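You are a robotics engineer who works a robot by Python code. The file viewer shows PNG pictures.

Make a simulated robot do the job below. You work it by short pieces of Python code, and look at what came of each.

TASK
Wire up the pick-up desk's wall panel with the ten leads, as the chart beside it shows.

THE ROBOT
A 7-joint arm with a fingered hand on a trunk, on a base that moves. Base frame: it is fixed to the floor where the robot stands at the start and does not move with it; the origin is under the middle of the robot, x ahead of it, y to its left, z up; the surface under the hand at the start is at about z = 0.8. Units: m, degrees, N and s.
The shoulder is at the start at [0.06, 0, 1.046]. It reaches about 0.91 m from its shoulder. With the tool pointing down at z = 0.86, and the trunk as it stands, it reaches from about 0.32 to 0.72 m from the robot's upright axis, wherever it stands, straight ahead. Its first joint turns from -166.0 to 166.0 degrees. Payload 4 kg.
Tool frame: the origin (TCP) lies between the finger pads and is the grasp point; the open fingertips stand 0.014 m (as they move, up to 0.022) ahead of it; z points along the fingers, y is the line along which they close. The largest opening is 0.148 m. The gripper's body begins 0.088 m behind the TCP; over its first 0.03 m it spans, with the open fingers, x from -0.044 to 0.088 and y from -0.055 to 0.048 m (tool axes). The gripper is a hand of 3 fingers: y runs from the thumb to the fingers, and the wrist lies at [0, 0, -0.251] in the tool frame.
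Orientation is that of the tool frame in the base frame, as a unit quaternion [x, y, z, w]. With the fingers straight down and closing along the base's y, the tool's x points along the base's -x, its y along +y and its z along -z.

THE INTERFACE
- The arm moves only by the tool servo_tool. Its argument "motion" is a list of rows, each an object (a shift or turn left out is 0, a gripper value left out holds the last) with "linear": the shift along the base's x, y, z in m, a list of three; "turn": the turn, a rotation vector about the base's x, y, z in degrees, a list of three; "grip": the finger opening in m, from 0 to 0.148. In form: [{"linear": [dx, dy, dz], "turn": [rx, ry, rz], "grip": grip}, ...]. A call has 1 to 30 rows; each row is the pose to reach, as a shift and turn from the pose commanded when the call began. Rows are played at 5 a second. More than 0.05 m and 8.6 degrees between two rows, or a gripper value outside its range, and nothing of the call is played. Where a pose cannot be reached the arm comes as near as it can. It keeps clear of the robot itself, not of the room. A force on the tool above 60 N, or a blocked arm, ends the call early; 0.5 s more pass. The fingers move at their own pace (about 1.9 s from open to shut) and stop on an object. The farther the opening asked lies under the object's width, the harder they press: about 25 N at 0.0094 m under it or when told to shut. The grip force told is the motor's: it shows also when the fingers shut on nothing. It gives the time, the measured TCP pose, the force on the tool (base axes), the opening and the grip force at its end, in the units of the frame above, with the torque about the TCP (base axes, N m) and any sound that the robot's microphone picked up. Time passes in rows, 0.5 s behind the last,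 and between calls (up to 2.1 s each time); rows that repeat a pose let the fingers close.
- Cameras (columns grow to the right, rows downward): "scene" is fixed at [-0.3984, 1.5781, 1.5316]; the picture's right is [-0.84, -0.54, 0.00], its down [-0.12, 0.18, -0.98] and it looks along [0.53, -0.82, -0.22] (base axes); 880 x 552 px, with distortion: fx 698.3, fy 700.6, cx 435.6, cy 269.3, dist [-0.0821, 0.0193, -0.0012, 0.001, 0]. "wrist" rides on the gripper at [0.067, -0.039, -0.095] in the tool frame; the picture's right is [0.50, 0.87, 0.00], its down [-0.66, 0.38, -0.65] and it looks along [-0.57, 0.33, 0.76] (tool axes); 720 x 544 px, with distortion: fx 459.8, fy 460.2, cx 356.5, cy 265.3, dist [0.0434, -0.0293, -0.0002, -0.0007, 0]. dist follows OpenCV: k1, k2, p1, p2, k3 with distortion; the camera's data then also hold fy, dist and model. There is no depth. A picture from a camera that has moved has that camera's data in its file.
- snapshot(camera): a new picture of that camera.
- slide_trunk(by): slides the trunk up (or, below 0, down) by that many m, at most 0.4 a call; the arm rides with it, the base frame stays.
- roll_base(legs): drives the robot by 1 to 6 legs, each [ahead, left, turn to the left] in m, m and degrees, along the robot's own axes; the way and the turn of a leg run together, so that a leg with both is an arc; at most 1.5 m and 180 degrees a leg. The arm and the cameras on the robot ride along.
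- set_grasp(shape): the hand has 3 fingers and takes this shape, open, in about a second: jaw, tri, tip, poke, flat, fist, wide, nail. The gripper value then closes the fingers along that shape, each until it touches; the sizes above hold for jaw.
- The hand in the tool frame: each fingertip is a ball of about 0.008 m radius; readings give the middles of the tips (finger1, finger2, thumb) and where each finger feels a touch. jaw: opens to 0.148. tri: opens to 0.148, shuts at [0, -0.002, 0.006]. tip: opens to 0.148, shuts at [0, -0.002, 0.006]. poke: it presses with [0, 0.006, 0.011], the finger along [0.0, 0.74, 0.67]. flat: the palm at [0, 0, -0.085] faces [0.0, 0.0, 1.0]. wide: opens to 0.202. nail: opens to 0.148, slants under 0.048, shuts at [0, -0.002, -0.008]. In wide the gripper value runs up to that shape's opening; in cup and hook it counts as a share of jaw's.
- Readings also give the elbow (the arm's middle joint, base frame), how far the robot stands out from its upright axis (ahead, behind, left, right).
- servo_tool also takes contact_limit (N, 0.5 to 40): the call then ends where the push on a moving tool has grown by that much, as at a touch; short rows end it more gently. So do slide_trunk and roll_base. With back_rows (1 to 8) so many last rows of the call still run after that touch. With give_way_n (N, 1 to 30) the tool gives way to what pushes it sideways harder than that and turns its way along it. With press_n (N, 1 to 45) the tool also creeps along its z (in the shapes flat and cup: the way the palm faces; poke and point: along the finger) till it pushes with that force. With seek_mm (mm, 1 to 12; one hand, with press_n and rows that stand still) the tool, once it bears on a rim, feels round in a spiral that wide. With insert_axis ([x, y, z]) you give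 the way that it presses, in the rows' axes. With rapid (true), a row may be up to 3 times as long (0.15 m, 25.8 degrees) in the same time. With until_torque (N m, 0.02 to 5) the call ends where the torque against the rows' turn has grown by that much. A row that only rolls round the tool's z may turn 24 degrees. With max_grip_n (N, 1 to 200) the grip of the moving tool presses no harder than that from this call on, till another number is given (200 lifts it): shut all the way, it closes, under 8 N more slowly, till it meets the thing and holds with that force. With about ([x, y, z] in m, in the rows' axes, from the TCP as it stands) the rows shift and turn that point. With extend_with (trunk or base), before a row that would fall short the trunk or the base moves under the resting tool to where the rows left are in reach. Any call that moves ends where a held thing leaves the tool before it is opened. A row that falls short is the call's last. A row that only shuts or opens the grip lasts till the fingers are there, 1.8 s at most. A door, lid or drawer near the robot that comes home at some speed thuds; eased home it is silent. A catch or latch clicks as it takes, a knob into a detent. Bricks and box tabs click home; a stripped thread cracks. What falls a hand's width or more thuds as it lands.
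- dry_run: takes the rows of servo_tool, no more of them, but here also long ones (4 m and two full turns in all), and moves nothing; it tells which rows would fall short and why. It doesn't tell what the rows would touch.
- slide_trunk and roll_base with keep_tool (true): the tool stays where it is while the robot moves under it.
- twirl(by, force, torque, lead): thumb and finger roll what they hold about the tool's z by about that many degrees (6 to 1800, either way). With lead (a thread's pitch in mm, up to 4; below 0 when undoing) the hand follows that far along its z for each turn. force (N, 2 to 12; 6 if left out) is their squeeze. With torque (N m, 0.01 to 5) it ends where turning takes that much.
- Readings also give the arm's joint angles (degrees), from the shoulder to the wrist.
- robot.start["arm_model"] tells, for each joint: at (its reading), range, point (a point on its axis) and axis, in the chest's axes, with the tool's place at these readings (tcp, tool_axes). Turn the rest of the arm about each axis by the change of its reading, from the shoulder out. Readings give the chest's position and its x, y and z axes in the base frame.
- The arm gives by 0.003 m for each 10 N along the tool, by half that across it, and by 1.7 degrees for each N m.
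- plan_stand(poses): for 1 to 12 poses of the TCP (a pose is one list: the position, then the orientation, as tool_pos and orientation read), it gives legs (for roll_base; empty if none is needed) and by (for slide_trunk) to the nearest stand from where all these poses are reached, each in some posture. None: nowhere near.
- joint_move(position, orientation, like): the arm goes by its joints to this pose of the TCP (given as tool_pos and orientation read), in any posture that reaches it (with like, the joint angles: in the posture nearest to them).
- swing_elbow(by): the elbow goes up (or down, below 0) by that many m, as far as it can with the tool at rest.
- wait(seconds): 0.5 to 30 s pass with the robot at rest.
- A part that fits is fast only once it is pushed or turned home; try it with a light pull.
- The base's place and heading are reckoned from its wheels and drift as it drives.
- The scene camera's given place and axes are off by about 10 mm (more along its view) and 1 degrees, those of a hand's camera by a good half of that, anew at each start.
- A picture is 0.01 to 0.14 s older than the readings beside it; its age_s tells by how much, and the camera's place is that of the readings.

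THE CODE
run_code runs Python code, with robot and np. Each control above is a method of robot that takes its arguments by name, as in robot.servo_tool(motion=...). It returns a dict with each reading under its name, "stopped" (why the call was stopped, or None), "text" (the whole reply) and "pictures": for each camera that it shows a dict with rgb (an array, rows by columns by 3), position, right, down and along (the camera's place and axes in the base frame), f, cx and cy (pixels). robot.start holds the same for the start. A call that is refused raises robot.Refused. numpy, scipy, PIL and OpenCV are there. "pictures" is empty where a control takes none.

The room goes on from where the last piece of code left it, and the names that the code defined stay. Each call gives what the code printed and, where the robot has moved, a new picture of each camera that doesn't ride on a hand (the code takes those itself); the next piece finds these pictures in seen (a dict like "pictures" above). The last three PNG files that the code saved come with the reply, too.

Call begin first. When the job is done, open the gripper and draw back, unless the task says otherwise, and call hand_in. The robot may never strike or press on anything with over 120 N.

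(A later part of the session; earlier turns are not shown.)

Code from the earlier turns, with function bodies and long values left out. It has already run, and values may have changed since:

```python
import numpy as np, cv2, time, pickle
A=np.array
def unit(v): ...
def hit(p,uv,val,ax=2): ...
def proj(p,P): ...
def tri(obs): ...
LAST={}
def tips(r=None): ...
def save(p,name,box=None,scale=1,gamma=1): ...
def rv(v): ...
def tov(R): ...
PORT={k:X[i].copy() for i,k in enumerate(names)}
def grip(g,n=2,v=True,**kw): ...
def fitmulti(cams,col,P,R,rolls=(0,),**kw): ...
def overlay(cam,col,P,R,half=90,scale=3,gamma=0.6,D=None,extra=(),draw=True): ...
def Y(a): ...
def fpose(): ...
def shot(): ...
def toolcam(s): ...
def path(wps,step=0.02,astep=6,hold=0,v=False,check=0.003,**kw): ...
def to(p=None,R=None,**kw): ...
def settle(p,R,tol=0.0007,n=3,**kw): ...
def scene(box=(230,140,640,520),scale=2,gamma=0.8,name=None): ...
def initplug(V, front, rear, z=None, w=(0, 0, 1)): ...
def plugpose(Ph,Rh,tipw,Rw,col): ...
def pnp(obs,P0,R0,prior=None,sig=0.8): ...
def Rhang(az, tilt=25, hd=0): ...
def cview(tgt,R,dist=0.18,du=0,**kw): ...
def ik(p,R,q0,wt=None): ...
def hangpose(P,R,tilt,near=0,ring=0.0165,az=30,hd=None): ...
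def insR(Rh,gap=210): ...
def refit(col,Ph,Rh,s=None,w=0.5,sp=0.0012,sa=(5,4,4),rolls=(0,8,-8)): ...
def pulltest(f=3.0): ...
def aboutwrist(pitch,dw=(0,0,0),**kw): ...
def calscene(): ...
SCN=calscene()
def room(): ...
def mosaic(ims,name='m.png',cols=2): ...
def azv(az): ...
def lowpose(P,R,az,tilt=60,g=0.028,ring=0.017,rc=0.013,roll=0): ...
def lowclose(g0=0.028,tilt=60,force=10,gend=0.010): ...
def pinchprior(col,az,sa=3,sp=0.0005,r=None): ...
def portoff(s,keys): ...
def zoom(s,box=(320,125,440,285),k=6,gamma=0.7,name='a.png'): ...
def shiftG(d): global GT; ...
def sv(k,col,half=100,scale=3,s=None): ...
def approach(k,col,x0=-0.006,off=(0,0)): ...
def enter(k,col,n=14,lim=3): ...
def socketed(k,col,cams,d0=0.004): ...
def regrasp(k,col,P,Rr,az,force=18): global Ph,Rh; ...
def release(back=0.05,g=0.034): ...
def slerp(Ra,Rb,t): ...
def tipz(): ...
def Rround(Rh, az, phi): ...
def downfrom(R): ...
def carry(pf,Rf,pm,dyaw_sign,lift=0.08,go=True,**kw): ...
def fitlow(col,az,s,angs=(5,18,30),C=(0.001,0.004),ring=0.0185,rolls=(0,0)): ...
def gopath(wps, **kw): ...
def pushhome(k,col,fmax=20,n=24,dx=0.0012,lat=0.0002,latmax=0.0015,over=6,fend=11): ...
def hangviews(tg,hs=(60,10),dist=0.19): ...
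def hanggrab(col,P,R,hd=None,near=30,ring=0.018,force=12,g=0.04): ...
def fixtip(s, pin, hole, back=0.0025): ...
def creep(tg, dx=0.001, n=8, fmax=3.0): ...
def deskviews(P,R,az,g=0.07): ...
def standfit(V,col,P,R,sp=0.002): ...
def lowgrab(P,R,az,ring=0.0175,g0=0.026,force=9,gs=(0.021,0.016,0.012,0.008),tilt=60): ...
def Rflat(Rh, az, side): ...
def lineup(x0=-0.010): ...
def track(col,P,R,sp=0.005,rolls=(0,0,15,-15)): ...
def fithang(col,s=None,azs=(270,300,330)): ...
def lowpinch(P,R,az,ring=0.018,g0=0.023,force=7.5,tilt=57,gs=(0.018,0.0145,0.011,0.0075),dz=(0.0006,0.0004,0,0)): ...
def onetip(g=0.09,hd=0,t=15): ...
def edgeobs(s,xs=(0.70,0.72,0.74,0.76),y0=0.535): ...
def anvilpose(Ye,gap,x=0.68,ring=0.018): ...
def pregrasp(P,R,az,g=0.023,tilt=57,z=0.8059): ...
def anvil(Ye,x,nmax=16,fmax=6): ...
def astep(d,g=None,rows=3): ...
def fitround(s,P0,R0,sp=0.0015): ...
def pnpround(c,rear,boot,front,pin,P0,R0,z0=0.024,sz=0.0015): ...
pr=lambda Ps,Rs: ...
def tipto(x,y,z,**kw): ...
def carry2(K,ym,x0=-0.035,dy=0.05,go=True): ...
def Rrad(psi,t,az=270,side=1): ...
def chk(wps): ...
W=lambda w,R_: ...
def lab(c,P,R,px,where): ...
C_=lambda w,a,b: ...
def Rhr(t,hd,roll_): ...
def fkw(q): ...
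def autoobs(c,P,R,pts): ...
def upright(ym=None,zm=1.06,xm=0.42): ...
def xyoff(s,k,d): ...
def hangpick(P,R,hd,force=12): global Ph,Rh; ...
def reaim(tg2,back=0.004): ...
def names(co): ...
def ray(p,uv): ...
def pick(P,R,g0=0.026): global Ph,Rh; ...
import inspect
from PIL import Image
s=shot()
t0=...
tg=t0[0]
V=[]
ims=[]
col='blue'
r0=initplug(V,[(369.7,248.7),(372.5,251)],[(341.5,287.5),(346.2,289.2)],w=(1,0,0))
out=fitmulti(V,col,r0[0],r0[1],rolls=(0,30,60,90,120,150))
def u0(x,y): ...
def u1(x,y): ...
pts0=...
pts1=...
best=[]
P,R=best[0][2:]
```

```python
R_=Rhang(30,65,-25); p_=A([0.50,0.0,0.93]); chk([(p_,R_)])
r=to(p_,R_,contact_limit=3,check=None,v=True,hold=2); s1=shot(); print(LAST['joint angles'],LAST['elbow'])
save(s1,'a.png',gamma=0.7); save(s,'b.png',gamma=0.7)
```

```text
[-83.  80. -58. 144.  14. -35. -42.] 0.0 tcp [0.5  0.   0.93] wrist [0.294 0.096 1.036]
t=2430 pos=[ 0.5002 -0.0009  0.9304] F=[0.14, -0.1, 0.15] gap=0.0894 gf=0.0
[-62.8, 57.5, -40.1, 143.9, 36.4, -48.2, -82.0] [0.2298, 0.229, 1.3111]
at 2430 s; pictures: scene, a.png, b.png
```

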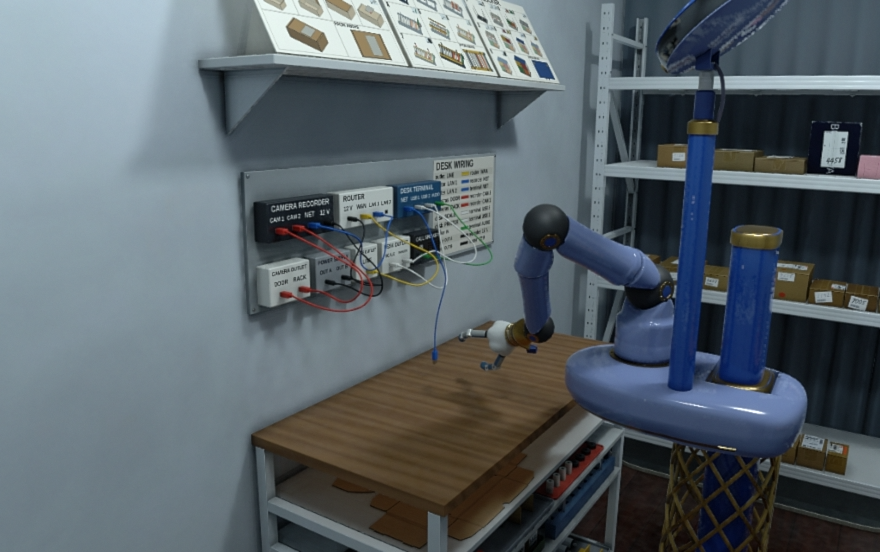

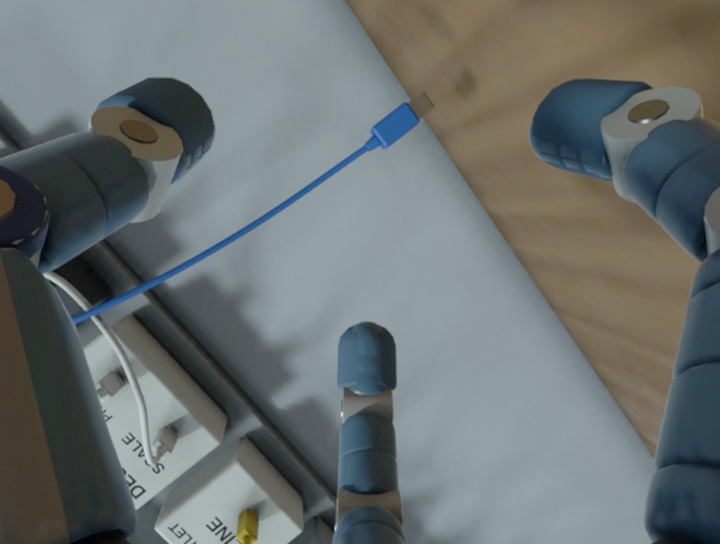

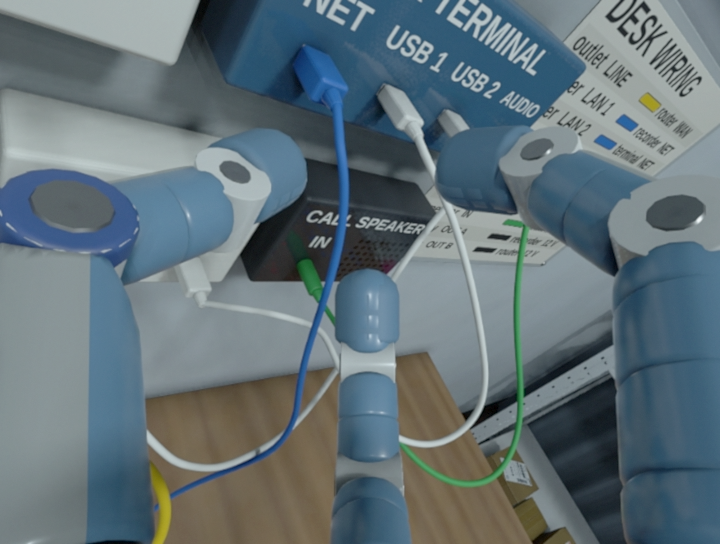

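```python
def dens(pl,n=20):
    pl=A(pl,float); return np.concatenate([np.linspace(pl[i],pl[i+1],n) for i in range(len(pl)-1)])
def sc(x,y): return (330+x/4,150+y/4)
wh_s=[sc(270,460),sc(340,497),sc(400,538),sc(440,552),sc(462,545),sc(470,510),sc(462,440),sc(440,330)]
wh_w=[(148,432),(175,462),(210,468),(270,445),(310,410),(335,375)]
for u in wh_w:
    b=min((tri([(SCN,tuple(v)),(s,u)]) for v in dens(wh_s)),key=lambda o:sum(np.linalg.norm(e) for e in o[1])); print('white',u,b[0].round(3),[e.round(0) for e in b[1]])
ye_s=[sc(185,490),sc(260,520),sc(330,542),sc(380,535),sc(420,500),sc(432,460),sc(410,415),sc(340,385),sc(250,345),sc(170,275)]
for u in [(152,465),(165,495),(163,535)]:
    b=min((tri([(SCN,tuple(v)),(s,u)]) for v in dens(ye_s)),key=lambda o:sum(np.linalg.norm(e) for e in o[1])); print('yel',u,b[0].round(3),[e.round(0) for e in b[1]])
for v in ye_s: print([hit(SCN,v,y_,1).round(3) for y_ in (0.10,0.16)])
bl_s=[sc(340,240),sc(390,300),sc(425,410),sc(460,480),sc(462,530),sc(435,620),sc(422,720),sc(419,800)]
for u in [(345,150),(335,270),(305,365),(290,435),(240,465),(180,490)]:
    b=min((tri([(SCN,tuple(v)),(s,u)]) for v in dens(bl_s)),key=lambda o:sum(np.linalg.norm(e) for e in o[1])); print('blue',u,b[0].round(3),[e.round(0) for e in b[1]])
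```

```text
white (148, 432) [0.661 0.03  1.097] [array([-0., -0.]), array([0., 0.])]
white (175, 462) [0.646 0.015 1.081] [array([-0.,  0.]), array([0., 0.])]
white (210, 468) [ 0.639 -0.007  1.071] [array([ 0., -0.]), array([-0., -0.])]
white (270, 445) [ 0.642 -0.056  1.062] [array([ 0., -0.]), array([-0., -0.])]
white (310, 410) [ 0.652 -0.085  1.081] [array([ 0., -0.]), array([-0., -0.])]
white (335, 375) [ 0.661 -0.091  1.113] [array([ 0., -0.]), array([-0., -0.])]
yel (152, 465) [0.646 0.03  1.09 ] [array([0., 0.]), array([-0., -0.])]
yel (165, 495) [0.626 0.034 1.106] [array([ 0., -0.]), array([-1., -0.])]
yel (163, 535) [0.601 0.06  1.167] [array([ 0., -0.]), array([-0., -0.])]
[array([0.764, 0.1  , 1.114]), array([0.717, 0.16 , 1.131])]
[array([0.701, 0.1  , 1.102]), array([0.656, 0.16 , 1.12 ])]
[array([0.644, 0.1  , 1.095]), array([0.601, 0.16 , 1.113])]
[array([0.604, 0.1  , 1.105]), array([0.563, 0.16 , 1.123])]
[array([0.573, 0.1  , 1.133]), array([0.534, 0.16 , 1.149])]
[array([0.564, 0.1  , 1.16 ]), array([0.525, 0.16 , 1.175])]
[array([0.581, 0.1  , 1.187]), array([0.542, 0.16 , 1.201])]
[array([0.636, 0.1  , 1.201]), array([0.594, 0.16 , 1.214])]
[array([0.709, 0.1  , 1.219]), array([0.664, 0.16 , 1.232])]
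[array([0.776, 0.1  , 1.26 ]), array([0.728, 0.16 , 1.271])]
blue (345, 150) [ 0.706 -0.015  1.266] [array([0., 0.]), array([-0., -1.])]
blue (335, 270) [ 0.673 -0.022  1.221] [array([ 0., -0.]), array([-0., -0.])]
blue (305, 365) [ 0.656 -0.036  1.155] [array([ 0., -0.]), array([-0., -0.])]
blue (290, 435) [ 0.632 -0.041  1.111] [array([-0.,  0.]), array([0., 0.])]
blue (240, 465) [0.614 0.025 1.167] [array([-0.,  0.]), array([0., 0.])]
blue (180, 490) [ 0.657 -0.035  0.952] [array([-0.,  0.]), array([0., 0.])]
at 2430 s; pictures: none, as the robot has not moved
```

```python
hd=-79
pg,Rg,h=hangpose(P,R,27,hd=hd,ring=0.0172)
pre=pg+[-0.021,0.045,0.0]; Rpre=Rhang(30,42,hd)
wps=[(A([0.55,0.02,0.89]),Rhang(30,48,-55)),(A([0.585,0.03,0.875]),Rhang(30,44,-72)),(pre,Rpre),(pg,Rhang(30,36,hd)),(pg,Rg)]
chk(wps)
```

```text
[ -53.   55.  -35.  113.  123.  -24. -161.] 0.01 tcp [0.55 0.02 0.89] wrist [0.443 0.173 1.058]
[ -34.   58.  -16.   91.  137.  -47. -170.] 0.05 tcp [0.585 0.03  0.875] wrist [0.531 0.196 1.056]
[ -17.   64.    5.   72.  127.  -64. -170.] 0.08 tcp [0.634 0.026 0.876] wrist [0.602 0.191 1.063]
[   8.   69.   38.   70.  102.  -75. -170.] 0.38 tcp [ 0.655 -0.019  0.876] wrist [0.627 0.126 1.079]
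[  20.   76.   59.   74.   90.  -81. -170.] 7.24 tcp [ 0.655 -0.019  0.876] wrist [0.633 0.093 1.1  ]
at 2430 s; pictures: none, as the robot has not moved
```

```python
def dry(wps):
    p0,R0=fpose(); rows=[{'linear':list(p_-p0),'turn':list(tov(R_@R0.T))} for p_,R_ in wps]
    return robot.dry_run(motion=rows)['text']
print(dry(wps))
for q0 in ([-63,69,-62,110,51,23,-83],[-14,46,1,108,-77,37,17],[-60,80,-70,80,60,50,-70],[-40,70,-50,80,0,50,-30]):
    q,e=ik(pg,Rg,q0); print(q.round(0),round(e,2))
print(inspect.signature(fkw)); print(fkw(LAST['joint angles']))
```

```text
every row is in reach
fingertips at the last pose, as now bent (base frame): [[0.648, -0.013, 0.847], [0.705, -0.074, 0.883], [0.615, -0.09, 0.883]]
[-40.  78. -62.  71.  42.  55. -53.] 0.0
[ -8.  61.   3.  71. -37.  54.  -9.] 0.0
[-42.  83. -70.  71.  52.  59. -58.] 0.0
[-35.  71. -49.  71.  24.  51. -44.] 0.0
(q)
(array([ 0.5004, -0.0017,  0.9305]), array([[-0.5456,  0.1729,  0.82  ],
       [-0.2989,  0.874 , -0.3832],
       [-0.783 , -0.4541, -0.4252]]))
at 2430 s; pictures: scene
```

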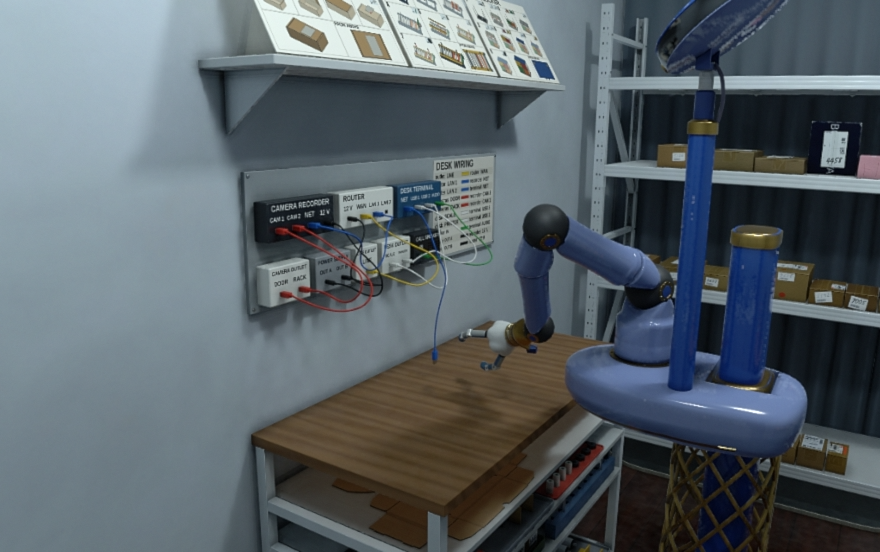

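```python
q0=A(LAST['joint angles']); q1,e=ik(A([0.55,0.03,0.89]),Rhang(30,38,-68),[-60,75,-68,105,50,30,-80]); print(q1.round(0),e)
w2=[fkw(q0+(q1-q0)*t) for t in np.linspace(0,1,7)[1:]]
for p_,R_ in w2: print(p_.round(3),(p_-0.251*R_[:,2]).round(3))
r=path(w2,step=0.015,astep=5,contact_limit=3,check=None,v=True,hold=1,grip=0.06); print(LAST['joint angles'],LAST['elbow'],LAST['stopped'])
chk(wps[1:])
```

```text
[-68.  77. -68. 103.  47.  39. -62.] 0.0002513275024160594
[ 0.516 -0.019  0.913] [0.333 0.1   1.036]
[ 0.529 -0.028  0.9  ] [0.37  0.107 1.04 ]
[ 0.539 -0.027  0.891] [0.405 0.117 1.047]
[ 0.547 -0.016  0.887] [0.438 0.131 1.059]
[0.551 0.003 0.887] [0.467 0.149 1.073]
[0.55 0.03 0.89] [0.492 0.173 1.088]
t=2435 pos=[0.5496 0.0305 0.89  ] F=[-0.5, -0.1, 0.1] gap=0.0597 gf=0.0
[-70.6, 83.8, -74.0, 103.4, 57.1, 44.7, -68.1] [0.2193, 0.2794, 1.181] None
[-66.  90. -75.  91.  49.  49. -53.] 0.0 tcp [0.585 0.03  0.875] wrist [0.531 0.196 1.056]
[-54.  91. -75.  72.  43.  60. -42.] 0.0 tcp [0.634 0.026 0.876] wrist [0.602 0.191 1.063]
[-46.  89. -75.  70.  49.  58. -51.] 0.0 tcp [ 0.655 -0.019  0.876] wrist [0.627 0.126 1.079]
[-43.  86. -74.  71.  57.  61. -60.] 0.0 tcp [ 0.655 -0.019  0.876] wrist [0.633 0.093 1.1  ]
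at 2435 s; pictures: scene
```

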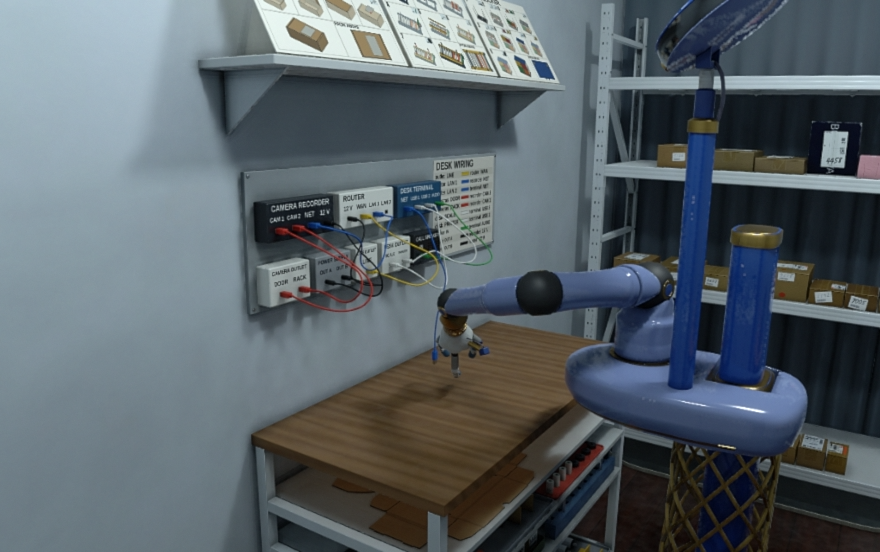

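```python
r=path(wps[1:3],step=0.008,astep=3,contact_limit=2.5,check=None,v=True,hold=2,grip=0.05); print(LAST['joint angles'],LAST['elbow'],LAST['stopped'])
s=shot(); overlay(s,col,P,R,half=200,scale=2).save('a.png'); scene(box=(330,180,560,400),scale=4,name='b.png')
```

```text
t=2439 pos=[0.6341 0.0255 0.8761] F=[0.3, -0.01, 0.0] gap=0.0510 gf=0.1
[-54.7, 94.2, -79.9, 71.6, 49.5, 62.3, -45.0] [0.2946, 0.2257, 1.1214] None
at 2439 s; pictures: scene, a.png, b.png
```

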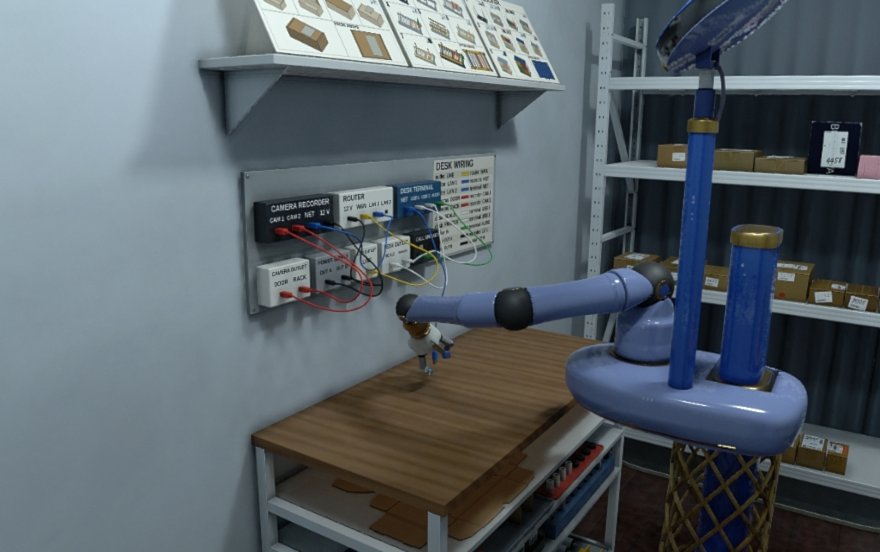

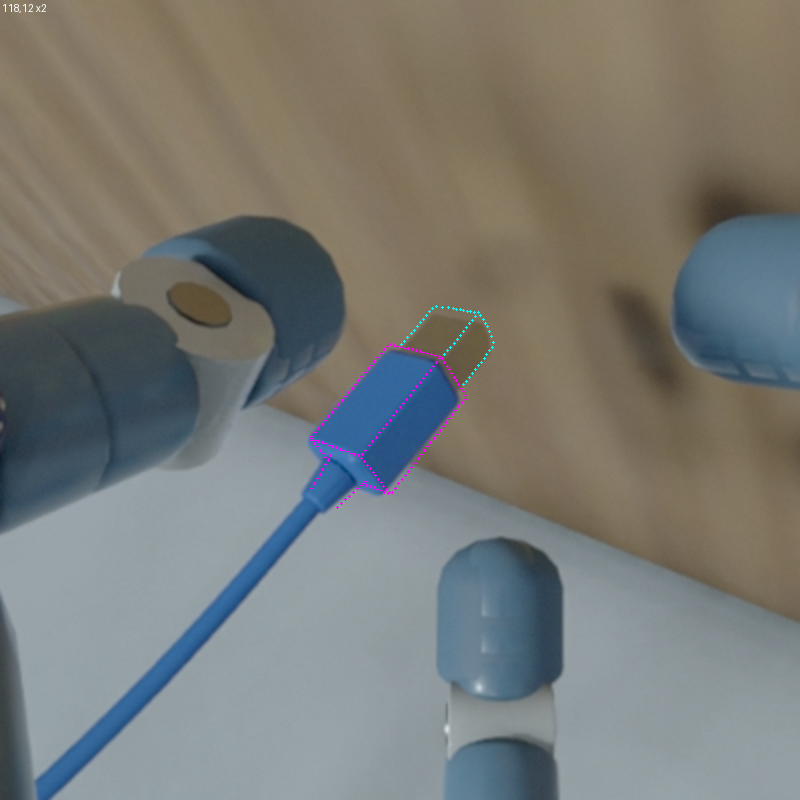

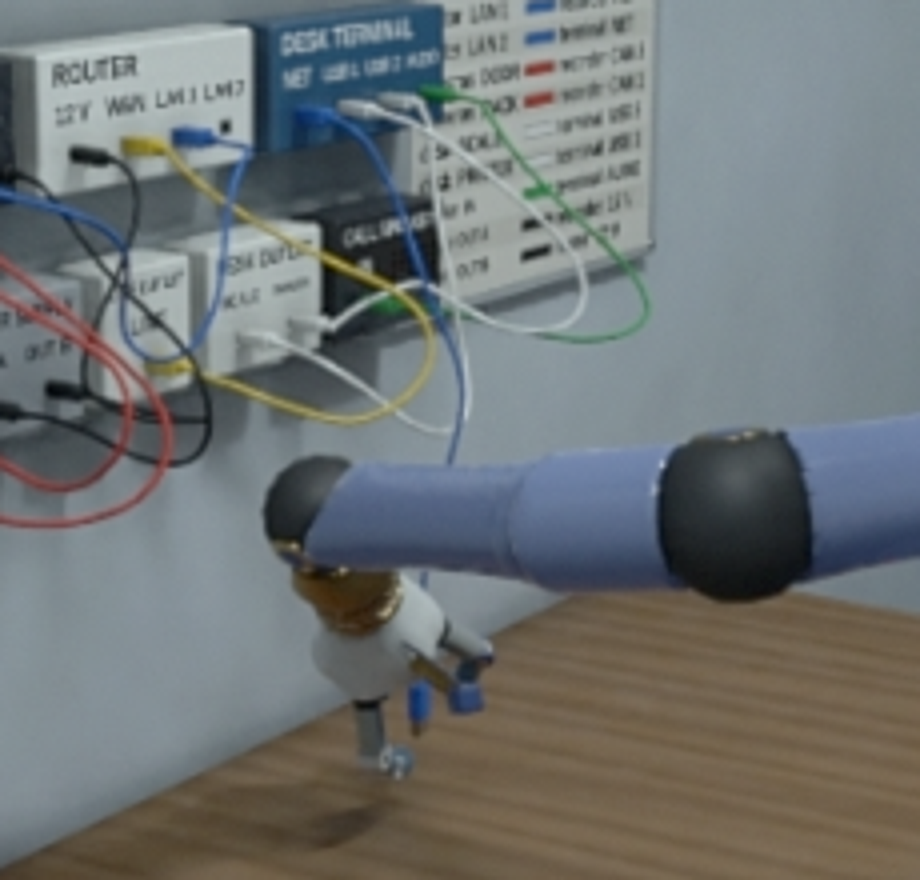

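```python
hd=-82
pg,Rg,h=hangpose(P,R,28,hd=hd,ring=0.0172)
r=path([(pg,Rhang(30,38,hd)),(pg,Rg)],step=0.006,astep=2,contact_limit=2.5,check=None,v=True,hold=2,grip=0.045); print(LAST['joint angles'],LAST['elbow'],LAST['stopped'])
if not LAST['stopped']: settle(pg,Rg)
P2,R2,s=track(col,P,R,sp=0.003); print((P2-P)*1000,R2[:,0],np.degrees(np.arctan2(R2[1,1],R2[0,1])))
overlay(s,col,P2,R2,half=140,scale=3).save('a.png'); scene(box=(330,180,560,400),scale=4,name='b.png')
```

```text
t=2443 pos=[ 0.6544 -0.0182  0.8761] F=[-0.16, 0.47, -0.39] gap=0.0443 gf=0.1
[-42.2, 86.7, -74.3, 68.7, 55.4, 62.6, -54.9] [0.3452, 0.166, 1.1631] None
shift [ 3.9 -3.2 -4. ] [-0.1   0.99  0.08] 0.64
[ 3.942  -3.2052 -3.9616] [-0.0852  0.0697 -0.9939] 95.82526276607722
at 2444 s; pictures: scene, a.png, b.png
```

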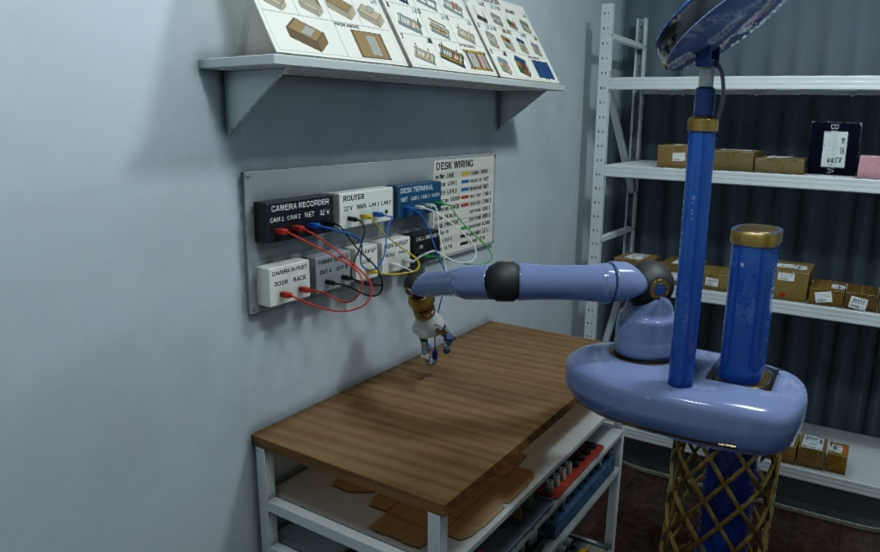

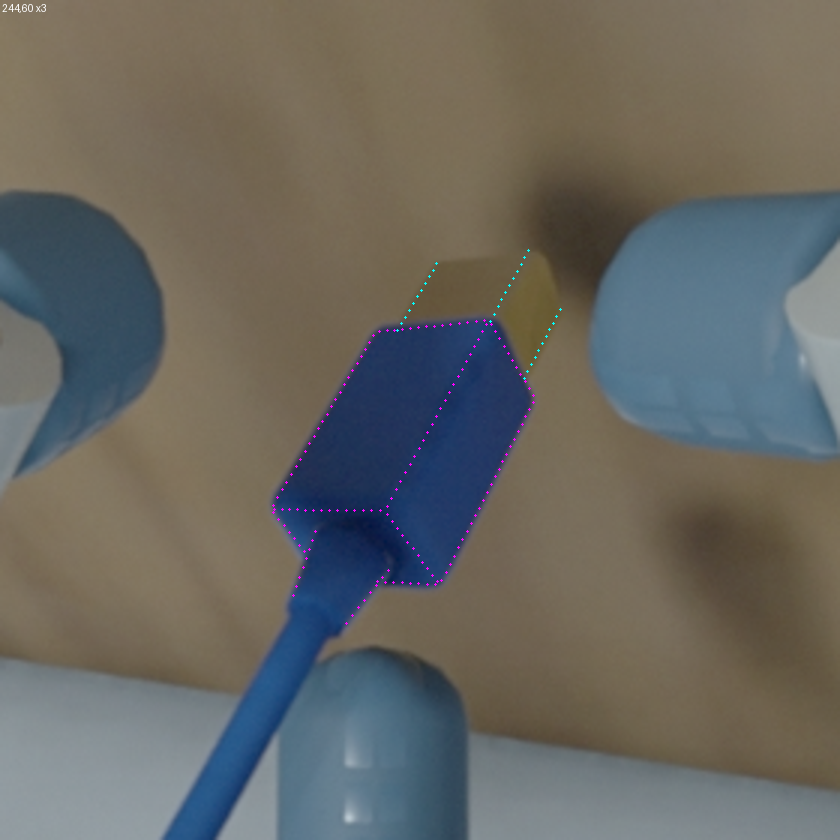

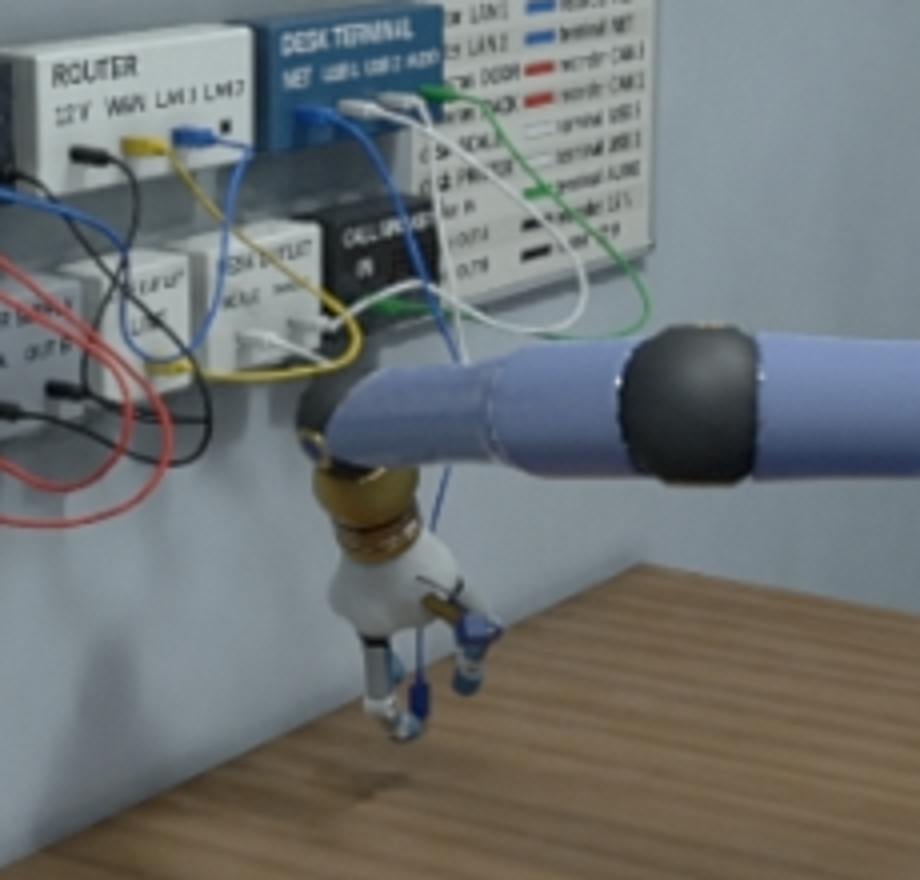

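```python
v=unit(P-s['position']); e=(P2-0.0172*R2[:,0])-(P-0.0172*R[:,0]); e=e-v*e[2]/v[2]; print('level shift',(e*1000).round(1))
if 0.001<np.linalg.norm(e)<0.008: to(pg+e,Rg,hold=1,check=None)
grip(0,n=3,max_grip_n=12); print(tips().round(4).tolist())
s=shot(); Ph,Rh,c=fitlow(col,30,s,angs=(10,20,28),C=(-0.003,0.005),rolls=(90,90)); print(Ph,Rh,Ph-0.0175*Rh[:,0])
overlay(c,col,Ph,Rh,half=90,scale=5).save('a.png')
```

```text
level shift [ 1.4 -1.6  0. ]
t=2447 pos=[ 0.6561 -0.0212  0.8759] F=[0.09, 0.03, 0.02] gap=0.0113 gf=12.2 touch:[[.005,.003,.0065],[-.0103,.004,.0045],[-.0015,-.0056,.0061]]
[[0.0091, 0.0049, 0.0038], [-0.0121, 0.0085, 0.0054], [0.0003, -0.011, 0.0049]]
in hand [0.0023 0.0032 0.0228] [0.315 0.148 0.937] [ 0.82   0.455 -0.347] [0.43, 0.43, 0.43]
[0.0023 0.0032 0.0228] [[ 0.3149  0.8199 -0.4781]
 [ 0.1485  0.455   0.878 ]
 [ 0.9374 -0.3475  0.0216]] [-0.0032  0.0006  0.0064]
at 2447 s; pictures: scene, a.png
```

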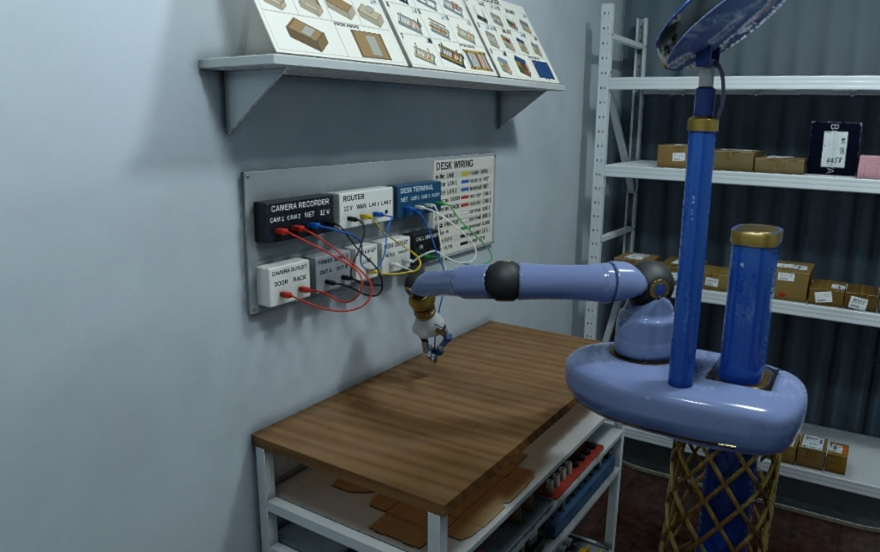

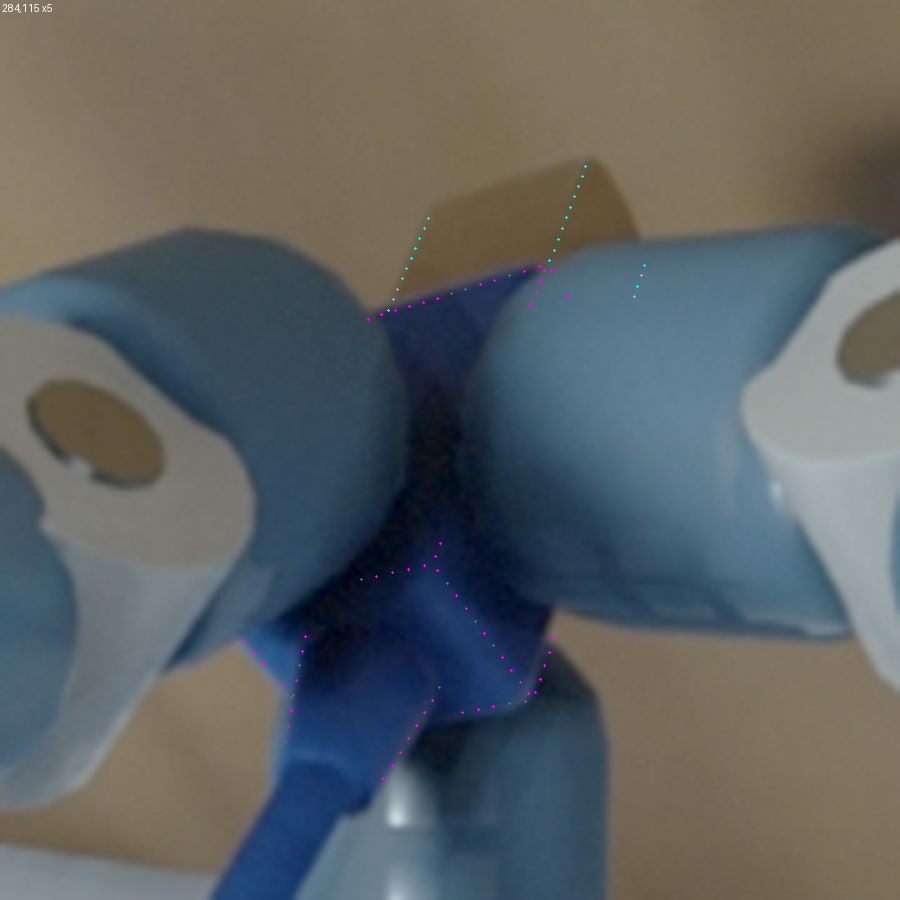

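```python
K='LAN2'; Rw=Rflat(Rh,30,[0,-1,0])
pf,Rf=plugpose(Ph,Rh,PORT[K],Rw,col)[:2]; print(pf,Rf[:,2],Rf@azv(30), pf-0.251*Rf[:,2])
print([ (j['range']) for j in robot.start['arm_model']['joints']] if 'joints' in robot.start['arm_model'] else robot.start['arm_model'])
for q0 in ([-10,17,-38,110,-55,-65,-158],[-10,17,-38,110,125,65,22],[-60,60,-70,110,100,60,0],[-80,60,-70,115,140,60,-30],[0,10,0,115,-30,-40,-170],[40,30,50,115,-20,-30,-130],[40,30,50,115,160,30,50]):
    for dx in (0,-0.12):
        q,e=ik(pf+[dx,0,0],Rf,q0); print(q.round(0),round(e,2),end=' | ')
    print()
wA=[(A([0.635,-0.02,0.88]),Rhang(30,36,-68)),(A([0.60,-0.02,0.90]),Rhang(30,42,-50)),(A([0.56,-0.01,0.95]),Rhang(30,48,-35)),(A([0.52,0.0,1.08]),Rhang(30,55,-20))]
chk(wA)
```

```text
[0.7112 0.073  1.282 ] [ 0.9374  0.3475 -0.0216] [ 0.347  -0.9375 -0.025 ] [ 0.476  -0.0142  1.2875]
{'at': [18.12, -5.85, -27.71, 128.27, -3.25, 56.96, -133.94], 'range': [[-164.0, 164.0], [-84.0, 118.0], [-147.0, 147.0], [2.0, 147.0], [-164.0, 164.0], [-115.0, 115.0], [-172.0, 172.0]], 'point': [[0.06, 0.0, -0.1617], [0.06, 0.0, 0.0002], [0.0502, 0.0032, 0.1006], [0.0527, -0.0155, 0.3383], [0.128, -0.091, 0.3125], [0.2608, -0.2189, 0.1926], [0.2608, -0.2189, 0.1226]], 'axis': [[0.0, 0.0, -1.0], [0.311, 0.9504, 0.0], [-0.0969, 0.0317, 0.9948], [0.715, 0.6975, 0.0474], [0.6036, -0.5817, -0.5452], [0.6938, 0.7201, -0.0001], [0.0, -0.0001, -1.0]], 'slides': [False, False, False, False, False, False, False], 'tcp': [0.2608, -0.2189, -0.0581], 'tool_axes': [[-1.0, 0.0, 0.0], [0.0, 1.0, -0.0001], [0.0, -0.0001, -1.0]]}
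[ -29.   23.  -38.  111.  -36.  -51. -169.] 0.0 | [ -78.   15.  -89.  134.  -37.  -59. -170.] 0.13 | 
[-29.  23. -38. 111. 144.  51.  11.] 0.0 | [-34.   2. -38. 134. 146.  50.  -5.] 0.0 | 
[-50.  37. -70. 111. 146.  62.  29.] 0.0 | [-65.   4. -70. 134. 145.  52.  -2.] 0.0 | 
[-51.  38. -70. 111. 146.  62.  30.] 0.0 | [-65.   4. -70. 134. 145.  52.  -2.] 0.0 | 
[ -27.   22.  -35.  111.  -36.  -50. -170.] 0.14 | [ -78.   15.  -88.  134.  -37.  -59. -170.] 0.22 | 
[ -26.   22.  -34.  111.  -37.  -50. -170.] 0.35 | [ 117.  -82.   68.  134.  -22.  -97. -109.] 0.01 | 
[ 43.  26.  50. 111. 152.  34. -26.] 0.0 | [ 53.   2.  50. 134. 147.  49.  -8.] 0.0 | 
[-53.  87. -74.  85.  57.  47. -70.] 0.0 tcp [ 0.635 -0.02   0.88 ] wrist [0.58  0.117 1.083]
[ -64.   83.  -73.  108.   80.   30. -107.] 0.0 tcp [ 0.6  -0.02  0.9 ] wrist [0.492 0.109 1.087]
[ -74.   76.  -74.  127.  118.   25. -160.] 0.01 tcp [ 0.56 -0.01  0.95] wrist [0.407 0.097 1.118]
[ -82.   92. -105.  143.  118.   61. -170.] 0.04 tcp [0.52 0.   1.08] wrist [0.327 0.07  1.224]
at 2447 s; pictures: none, as the robot has not moved
```

```python
p0,Rg0=fpose(); ax0=Rg0@Rh[:,0]
def RB(al,ro): return rv([0,-al,0])@rv(ax0*ro)@Rg0
print(np.degrees(np.arccos((np.trace(RB(90,180).T@Rf)-1)/2)))
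wB=[(A([0.63,-0.02,0.885]),RB(12,0)),(A([0.595,-0.02,0.905]),RB(27,0)),(A([0.555,-0.01,0.97]),RB(42,10)),(A([0.535,0.0,1.08]),RB(52,35)),(A([0.535,0.02,1.19]),RB(62,70)),(A([0.55,0.04,1.28]),RB(73,110)),(A([0.58,0.06,1.31]),RB(84,150)),(A([0.63,0.073,1.30]),Rf)]
chk(wB); print([round(np.linalg.norm(p_-[0.716,-0.007,1.28]),3) for p_,_ in wB]); print(dry(wB))
```

```text
11.649238296256305
[-53.  84. -74.  90.  65.  46. -62.] 0.0 tcp [ 0.63  -0.02   0.885] wrist [0.567 0.096 1.099]
[-64.  81. -73. 112.  90.  30. -79.] 0.0 tcp [ 0.595 -0.02   0.905] wrist [0.479 0.096 1.095]
[-75.  70. -74. 127. 110.  18. -88.] 0.0 tcp [ 0.555 -0.01   0.97 ] wrist [0.405 0.108 1.133]
[ -79.   30.  -71.  130.  128.  -12. -103.] 0.01 tcp [0.535 0.    1.08 ] wrist [0.382 0.111 1.245]
[-92.  -7. -71. 123. 116. -41. -74.] 0.0 tcp [0.535 0.02  1.19 ] wrist [0.37  0.098 1.363]
[-99. -36. -60. 118. 100. -56. -38.] 0.01 tcp [0.55 0.04 1.28] wrist [0.352 0.06  1.433]
[-87. -31. -61. 125.  74. -28.  22.] 0.0 tcp [0.58 0.06 1.31] wrist [0.346 0.027 1.395]
[-115.  -82.  -67.  126.   36.  -46.   41.] 0.01 tcp [0.63  0.073 1.3  ] wrist [ 0.395 -0.014  1.305]
[np.float64(0.404), np.float64(0.394), np.float64(0.349), np.float64(0.27), np.float64(0.204), np.float64(0.173), np.float64(0.155), np.float64(0.119)]
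every row is in reach
fingertips at the last pose, as now bent (base frame): [[0.639, 0.024, 1.3], [0.633, 0.04, 1.288], [0.634, 0.039, 1.31]]
at 2447 s; pictures: scene
```

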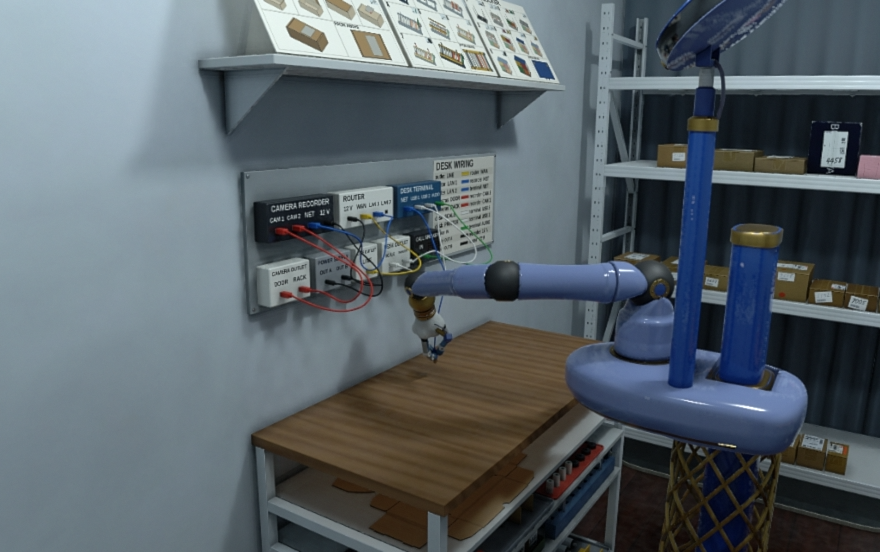

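```python
r=path(wB[:2],step=0.008,astep=3,contact_limit=2.5,check=None,v=True,hold=1); print(LAST['joint angles'],LAST['elbow'],LAST['stopped'])
q0=A(LAST['joint angles']); qf,e=ik(A([0.63,0.073,1.30]),Rf,[-50,20,-60,125,146,55,10]); print(qf.round(0),e)
for t in np.linspace(0,1,11):
    p_,R_=fkw(q0+(qf-q0)*t); print(round(t,1),p_.round(3),(p_-0.251*R_[:,2]).round(3),(R_@Rh[:,0]).round(2),(R_@azv(30)).round(2))
s=shot(); c=toolcam(s); overlay(c,col,Ph,Rh,half=90,scale=4).save('a.png'); scene(box=(330,180,560,400),scale=4,name='b.png')
```

```text
t=2450 pos=[ 0.5959 -0.0179  0.9045] F=[0.2, -0.3, -0.3] gap=0.0109 gf=12.5 touch:[[.0036,.0016,.0059],[-.0101,.0032,.0051],[-.0033,-.0072,.0057]]
[-61.9, 73.8, -66.5, 111.2, 81.9, 21.7, -76.5] [0.2572, 0.2438, 1.2395] None
[-53.  10. -60. 126. 142.  50.   6.] 0.00026251172613927495
0.0 [ 0.596 -0.018  0.905] [0.48  0.099 1.094] [ 0.44 -0.14 -0.89] [ 0.1   0.87 -0.48]
0.1 [0.599 0.007 0.919] [0.478 0.094 1.121] [ 0.54 -0.   -0.84] [ 0.32  0.92 -0.21]
0.2 [0.604 0.032 0.938] [0.474 0.086 1.146] [ 0.64  0.11 -0.76] [0.5  0.86 0.08]
0.3 [0.61  0.056 0.965] [0.469 0.077 1.171] [ 0.73  0.18 -0.66] [0.62 0.7  0.36]
0.4 [0.618 0.077 0.998] [0.462 0.067 1.194] [ 0.81  0.22 -0.54] [0.69 0.44 0.57]
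0.5 [0.626 0.095 1.038] [0.454 0.055 1.217] [ 0.88  0.22 -0.42] [0.7  0.14 0.7 ]
0.6 [0.634 0.106 1.084] [0.445 0.043 1.238] [ 0.93  0.2  -0.31] [ 0.66 -0.18  0.73]
0.7 [0.638 0.11  1.135] [0.434 0.029 1.257] [ 0.96  0.16 -0.21] [ 0.58 -0.48  0.66]
0.8 [0.64  0.106 1.19 ] [0.422 0.015 1.275] [ 0.99  0.11 -0.12] [ 0.49 -0.72  0.49]
0.9 [0.637 0.094 1.245] [0.409 0.001 1.291] [ 1.    0.05 -0.06] [ 0.41 -0.88  0.25]
1.0 [0.63  0.073 1.3  ] [ 0.395 -0.014  1.305] [ 1. -0.  0.] [ 0.35 -0.94 -0.02]
at 2450 s; pictures: scene, a.png, b.png
```

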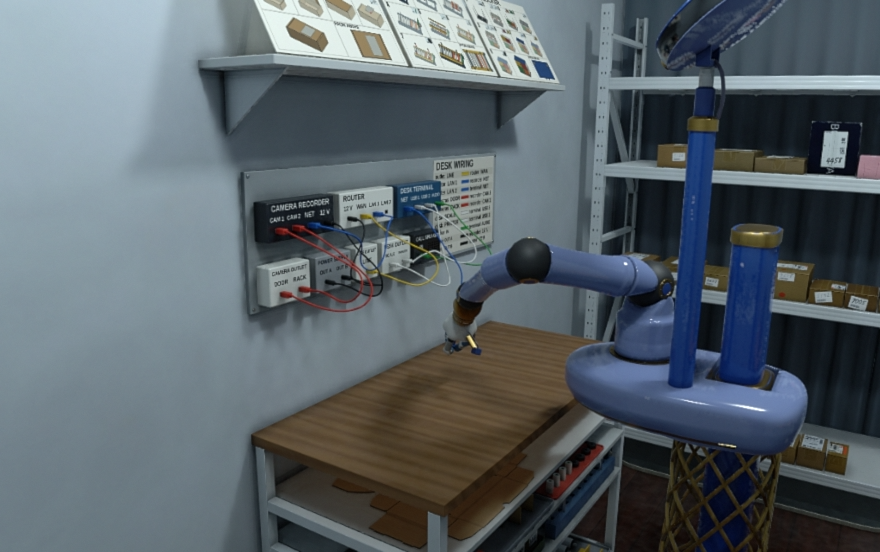

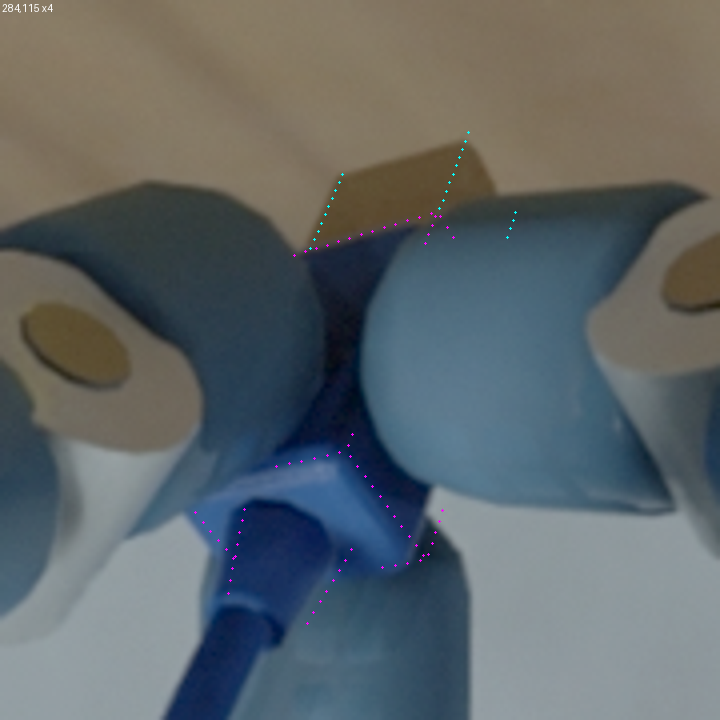

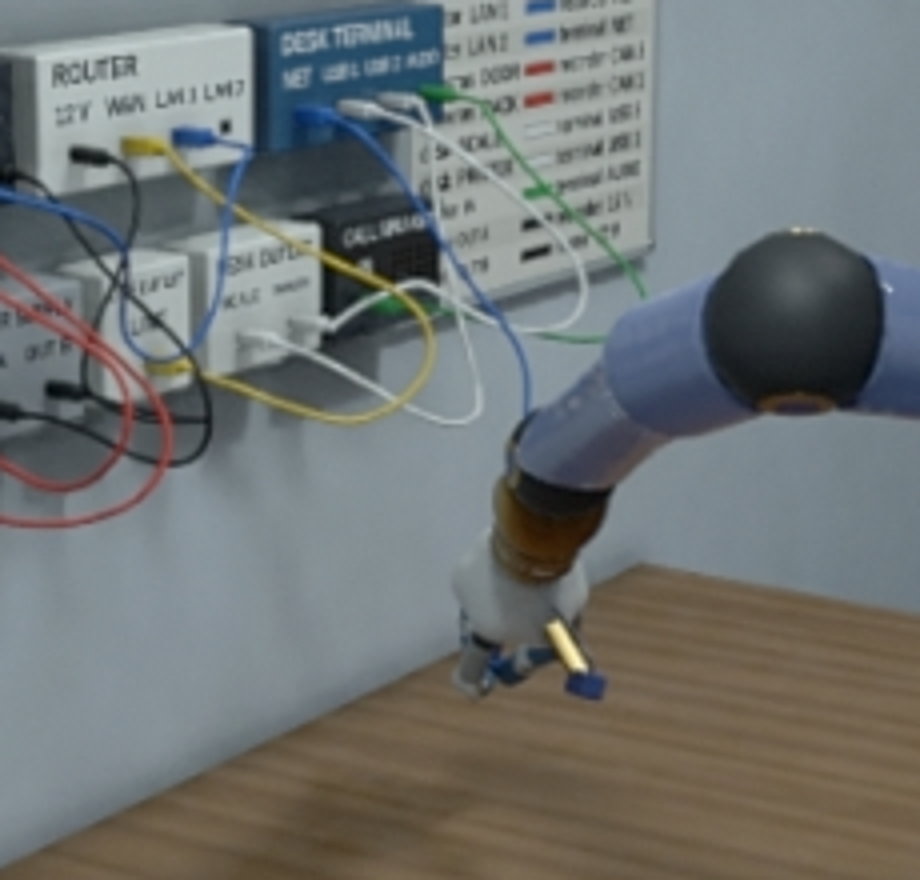

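```python
wC=[]
for t,dx,dy,lag in [(0.12,-0.035,-0.005,8),(0.25,-0.07,-0.02,18),(0.4,-0.09,-0.04,28),(0.55,-0.10,-0.05,30),(0.7,-0.10,-0.05,25),(0.85,-0.085,-0.035,14),(1.0,-0.05,-0.01,0)]:
    q=q0+(qf-q0)*t; q[6]-=lag; p_,R_=fkw(q); R_=rv([0,6*np.sin(np.pi*t),0])@R_
    wC.append((p_+[dx,dy,0.02*np.sin(np.pi*t)+0.01*t],R_))
wC.append((A([0.64,0.073,1.295]),Rf))
chk(wC); print([ (R_@azv(30)).round(2).tolist() for _,R_ in wC]); print([round(np.linalg.norm(p_-[0.716,-0.007,1.28]),3) for p_,_ in wC]); print(dry(wC))
```

```text
[-63.  62. -66. 119.  88.  25. -77.] 0.0 tcp [0.564 0.007 0.931] wrist [0.45  0.087 1.139]
[-63.  46. -66. 127.  91.  26. -78.] 0.0 tcp [0.537 0.024 0.967] wrist [0.417 0.062 1.185]
[-61.  29. -66. 131.  90.  26. -72.] 0.0 tcp [0.528 0.037 1.021] wrist [0.393 0.027 1.232]
[-61.  12. -66. 134.  93.  24. -59.] 0.0 tcp [0.53  0.051 1.086] wrist [ 0.368 -0.001  1.27 ]
[-63.  -4. -66. 135. 107.  21. -48.] 0.0 tcp [0.538 0.06  1.159] wrist [ 0.345 -0.021  1.297]
[-65. -13. -65. 136. 132.  25. -40.] 0.0 tcp [0.554 0.066 1.235] wrist [ 0.334 -0.027  1.311]
[-64. -10. -65. 134. 145.  40. -10.] 0.0 tcp [0.58  0.063 1.31 ] wrist [ 0.345 -0.024  1.315]
[-56.  15. -65. 124. 142.  54.  11.] 0.0 tcp [0.64  0.073 1.295] wrist [ 0.405 -0.014  1.3  ]
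[[0.23, 0.94, -0.24], [0.35, 0.94, 0.03], [0.47, 0.81, 0.34], [0.59, 0.47, 0.65], [0.6, -0.09, 0.79], [0.48, -0.68, 0.56], [0.35, -0.94, -0.02], [0.35, -0.94, -0.02]]
[np.float64(0.381), np.float64(0.362), np.float64(0.323), np.float64(0.275), np.float64(0.225), np.float64(0.183), np.float64(0.156), np.float64(0.111)]
every row is in reach
fingertips at the last pose, as now bent (base frame): [[0.648, 0.023, 1.295], [0.642, 0.041, 1.284], [0.644, 0.038, 1.305]]
at 2450 s; pictures: scene
```

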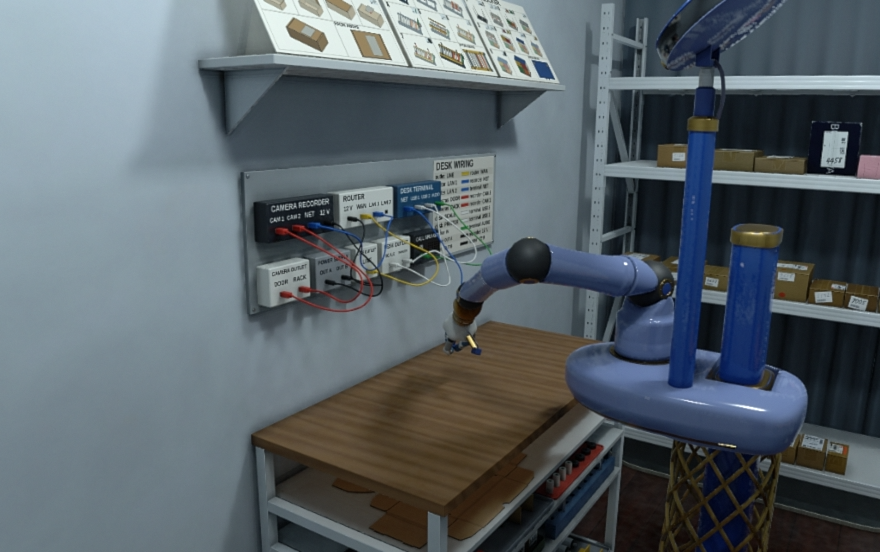

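```python
r=path(wC[:4],step=0.01,astep=4,contact_limit=2.5,check=None,v=True,hold=1); print(LAST['joint angles'],LAST['elbow'],LAST['stopped'])
s=shot(); save(s,'a.png'); scene(box=(330,150,560,400),scale=4,name='b.png')
```

```text
t=2460 pos=[0.5297 0.0492 1.0875] F=[-0.7, 0.1, 0.2] gap=0.0106 gf=12.1 touch:[[.004,.0027,.0062],[-.0097,.0045,.0052],[-.0019,-.0069,.0057]]
[-72.6, 25.6, -84.5, 133.7, 96.5, 38.9, -56.3] [0.1461, 0.1087, 1.4586] None
at 2460 s; pictures: scene, a.png, b.png
```

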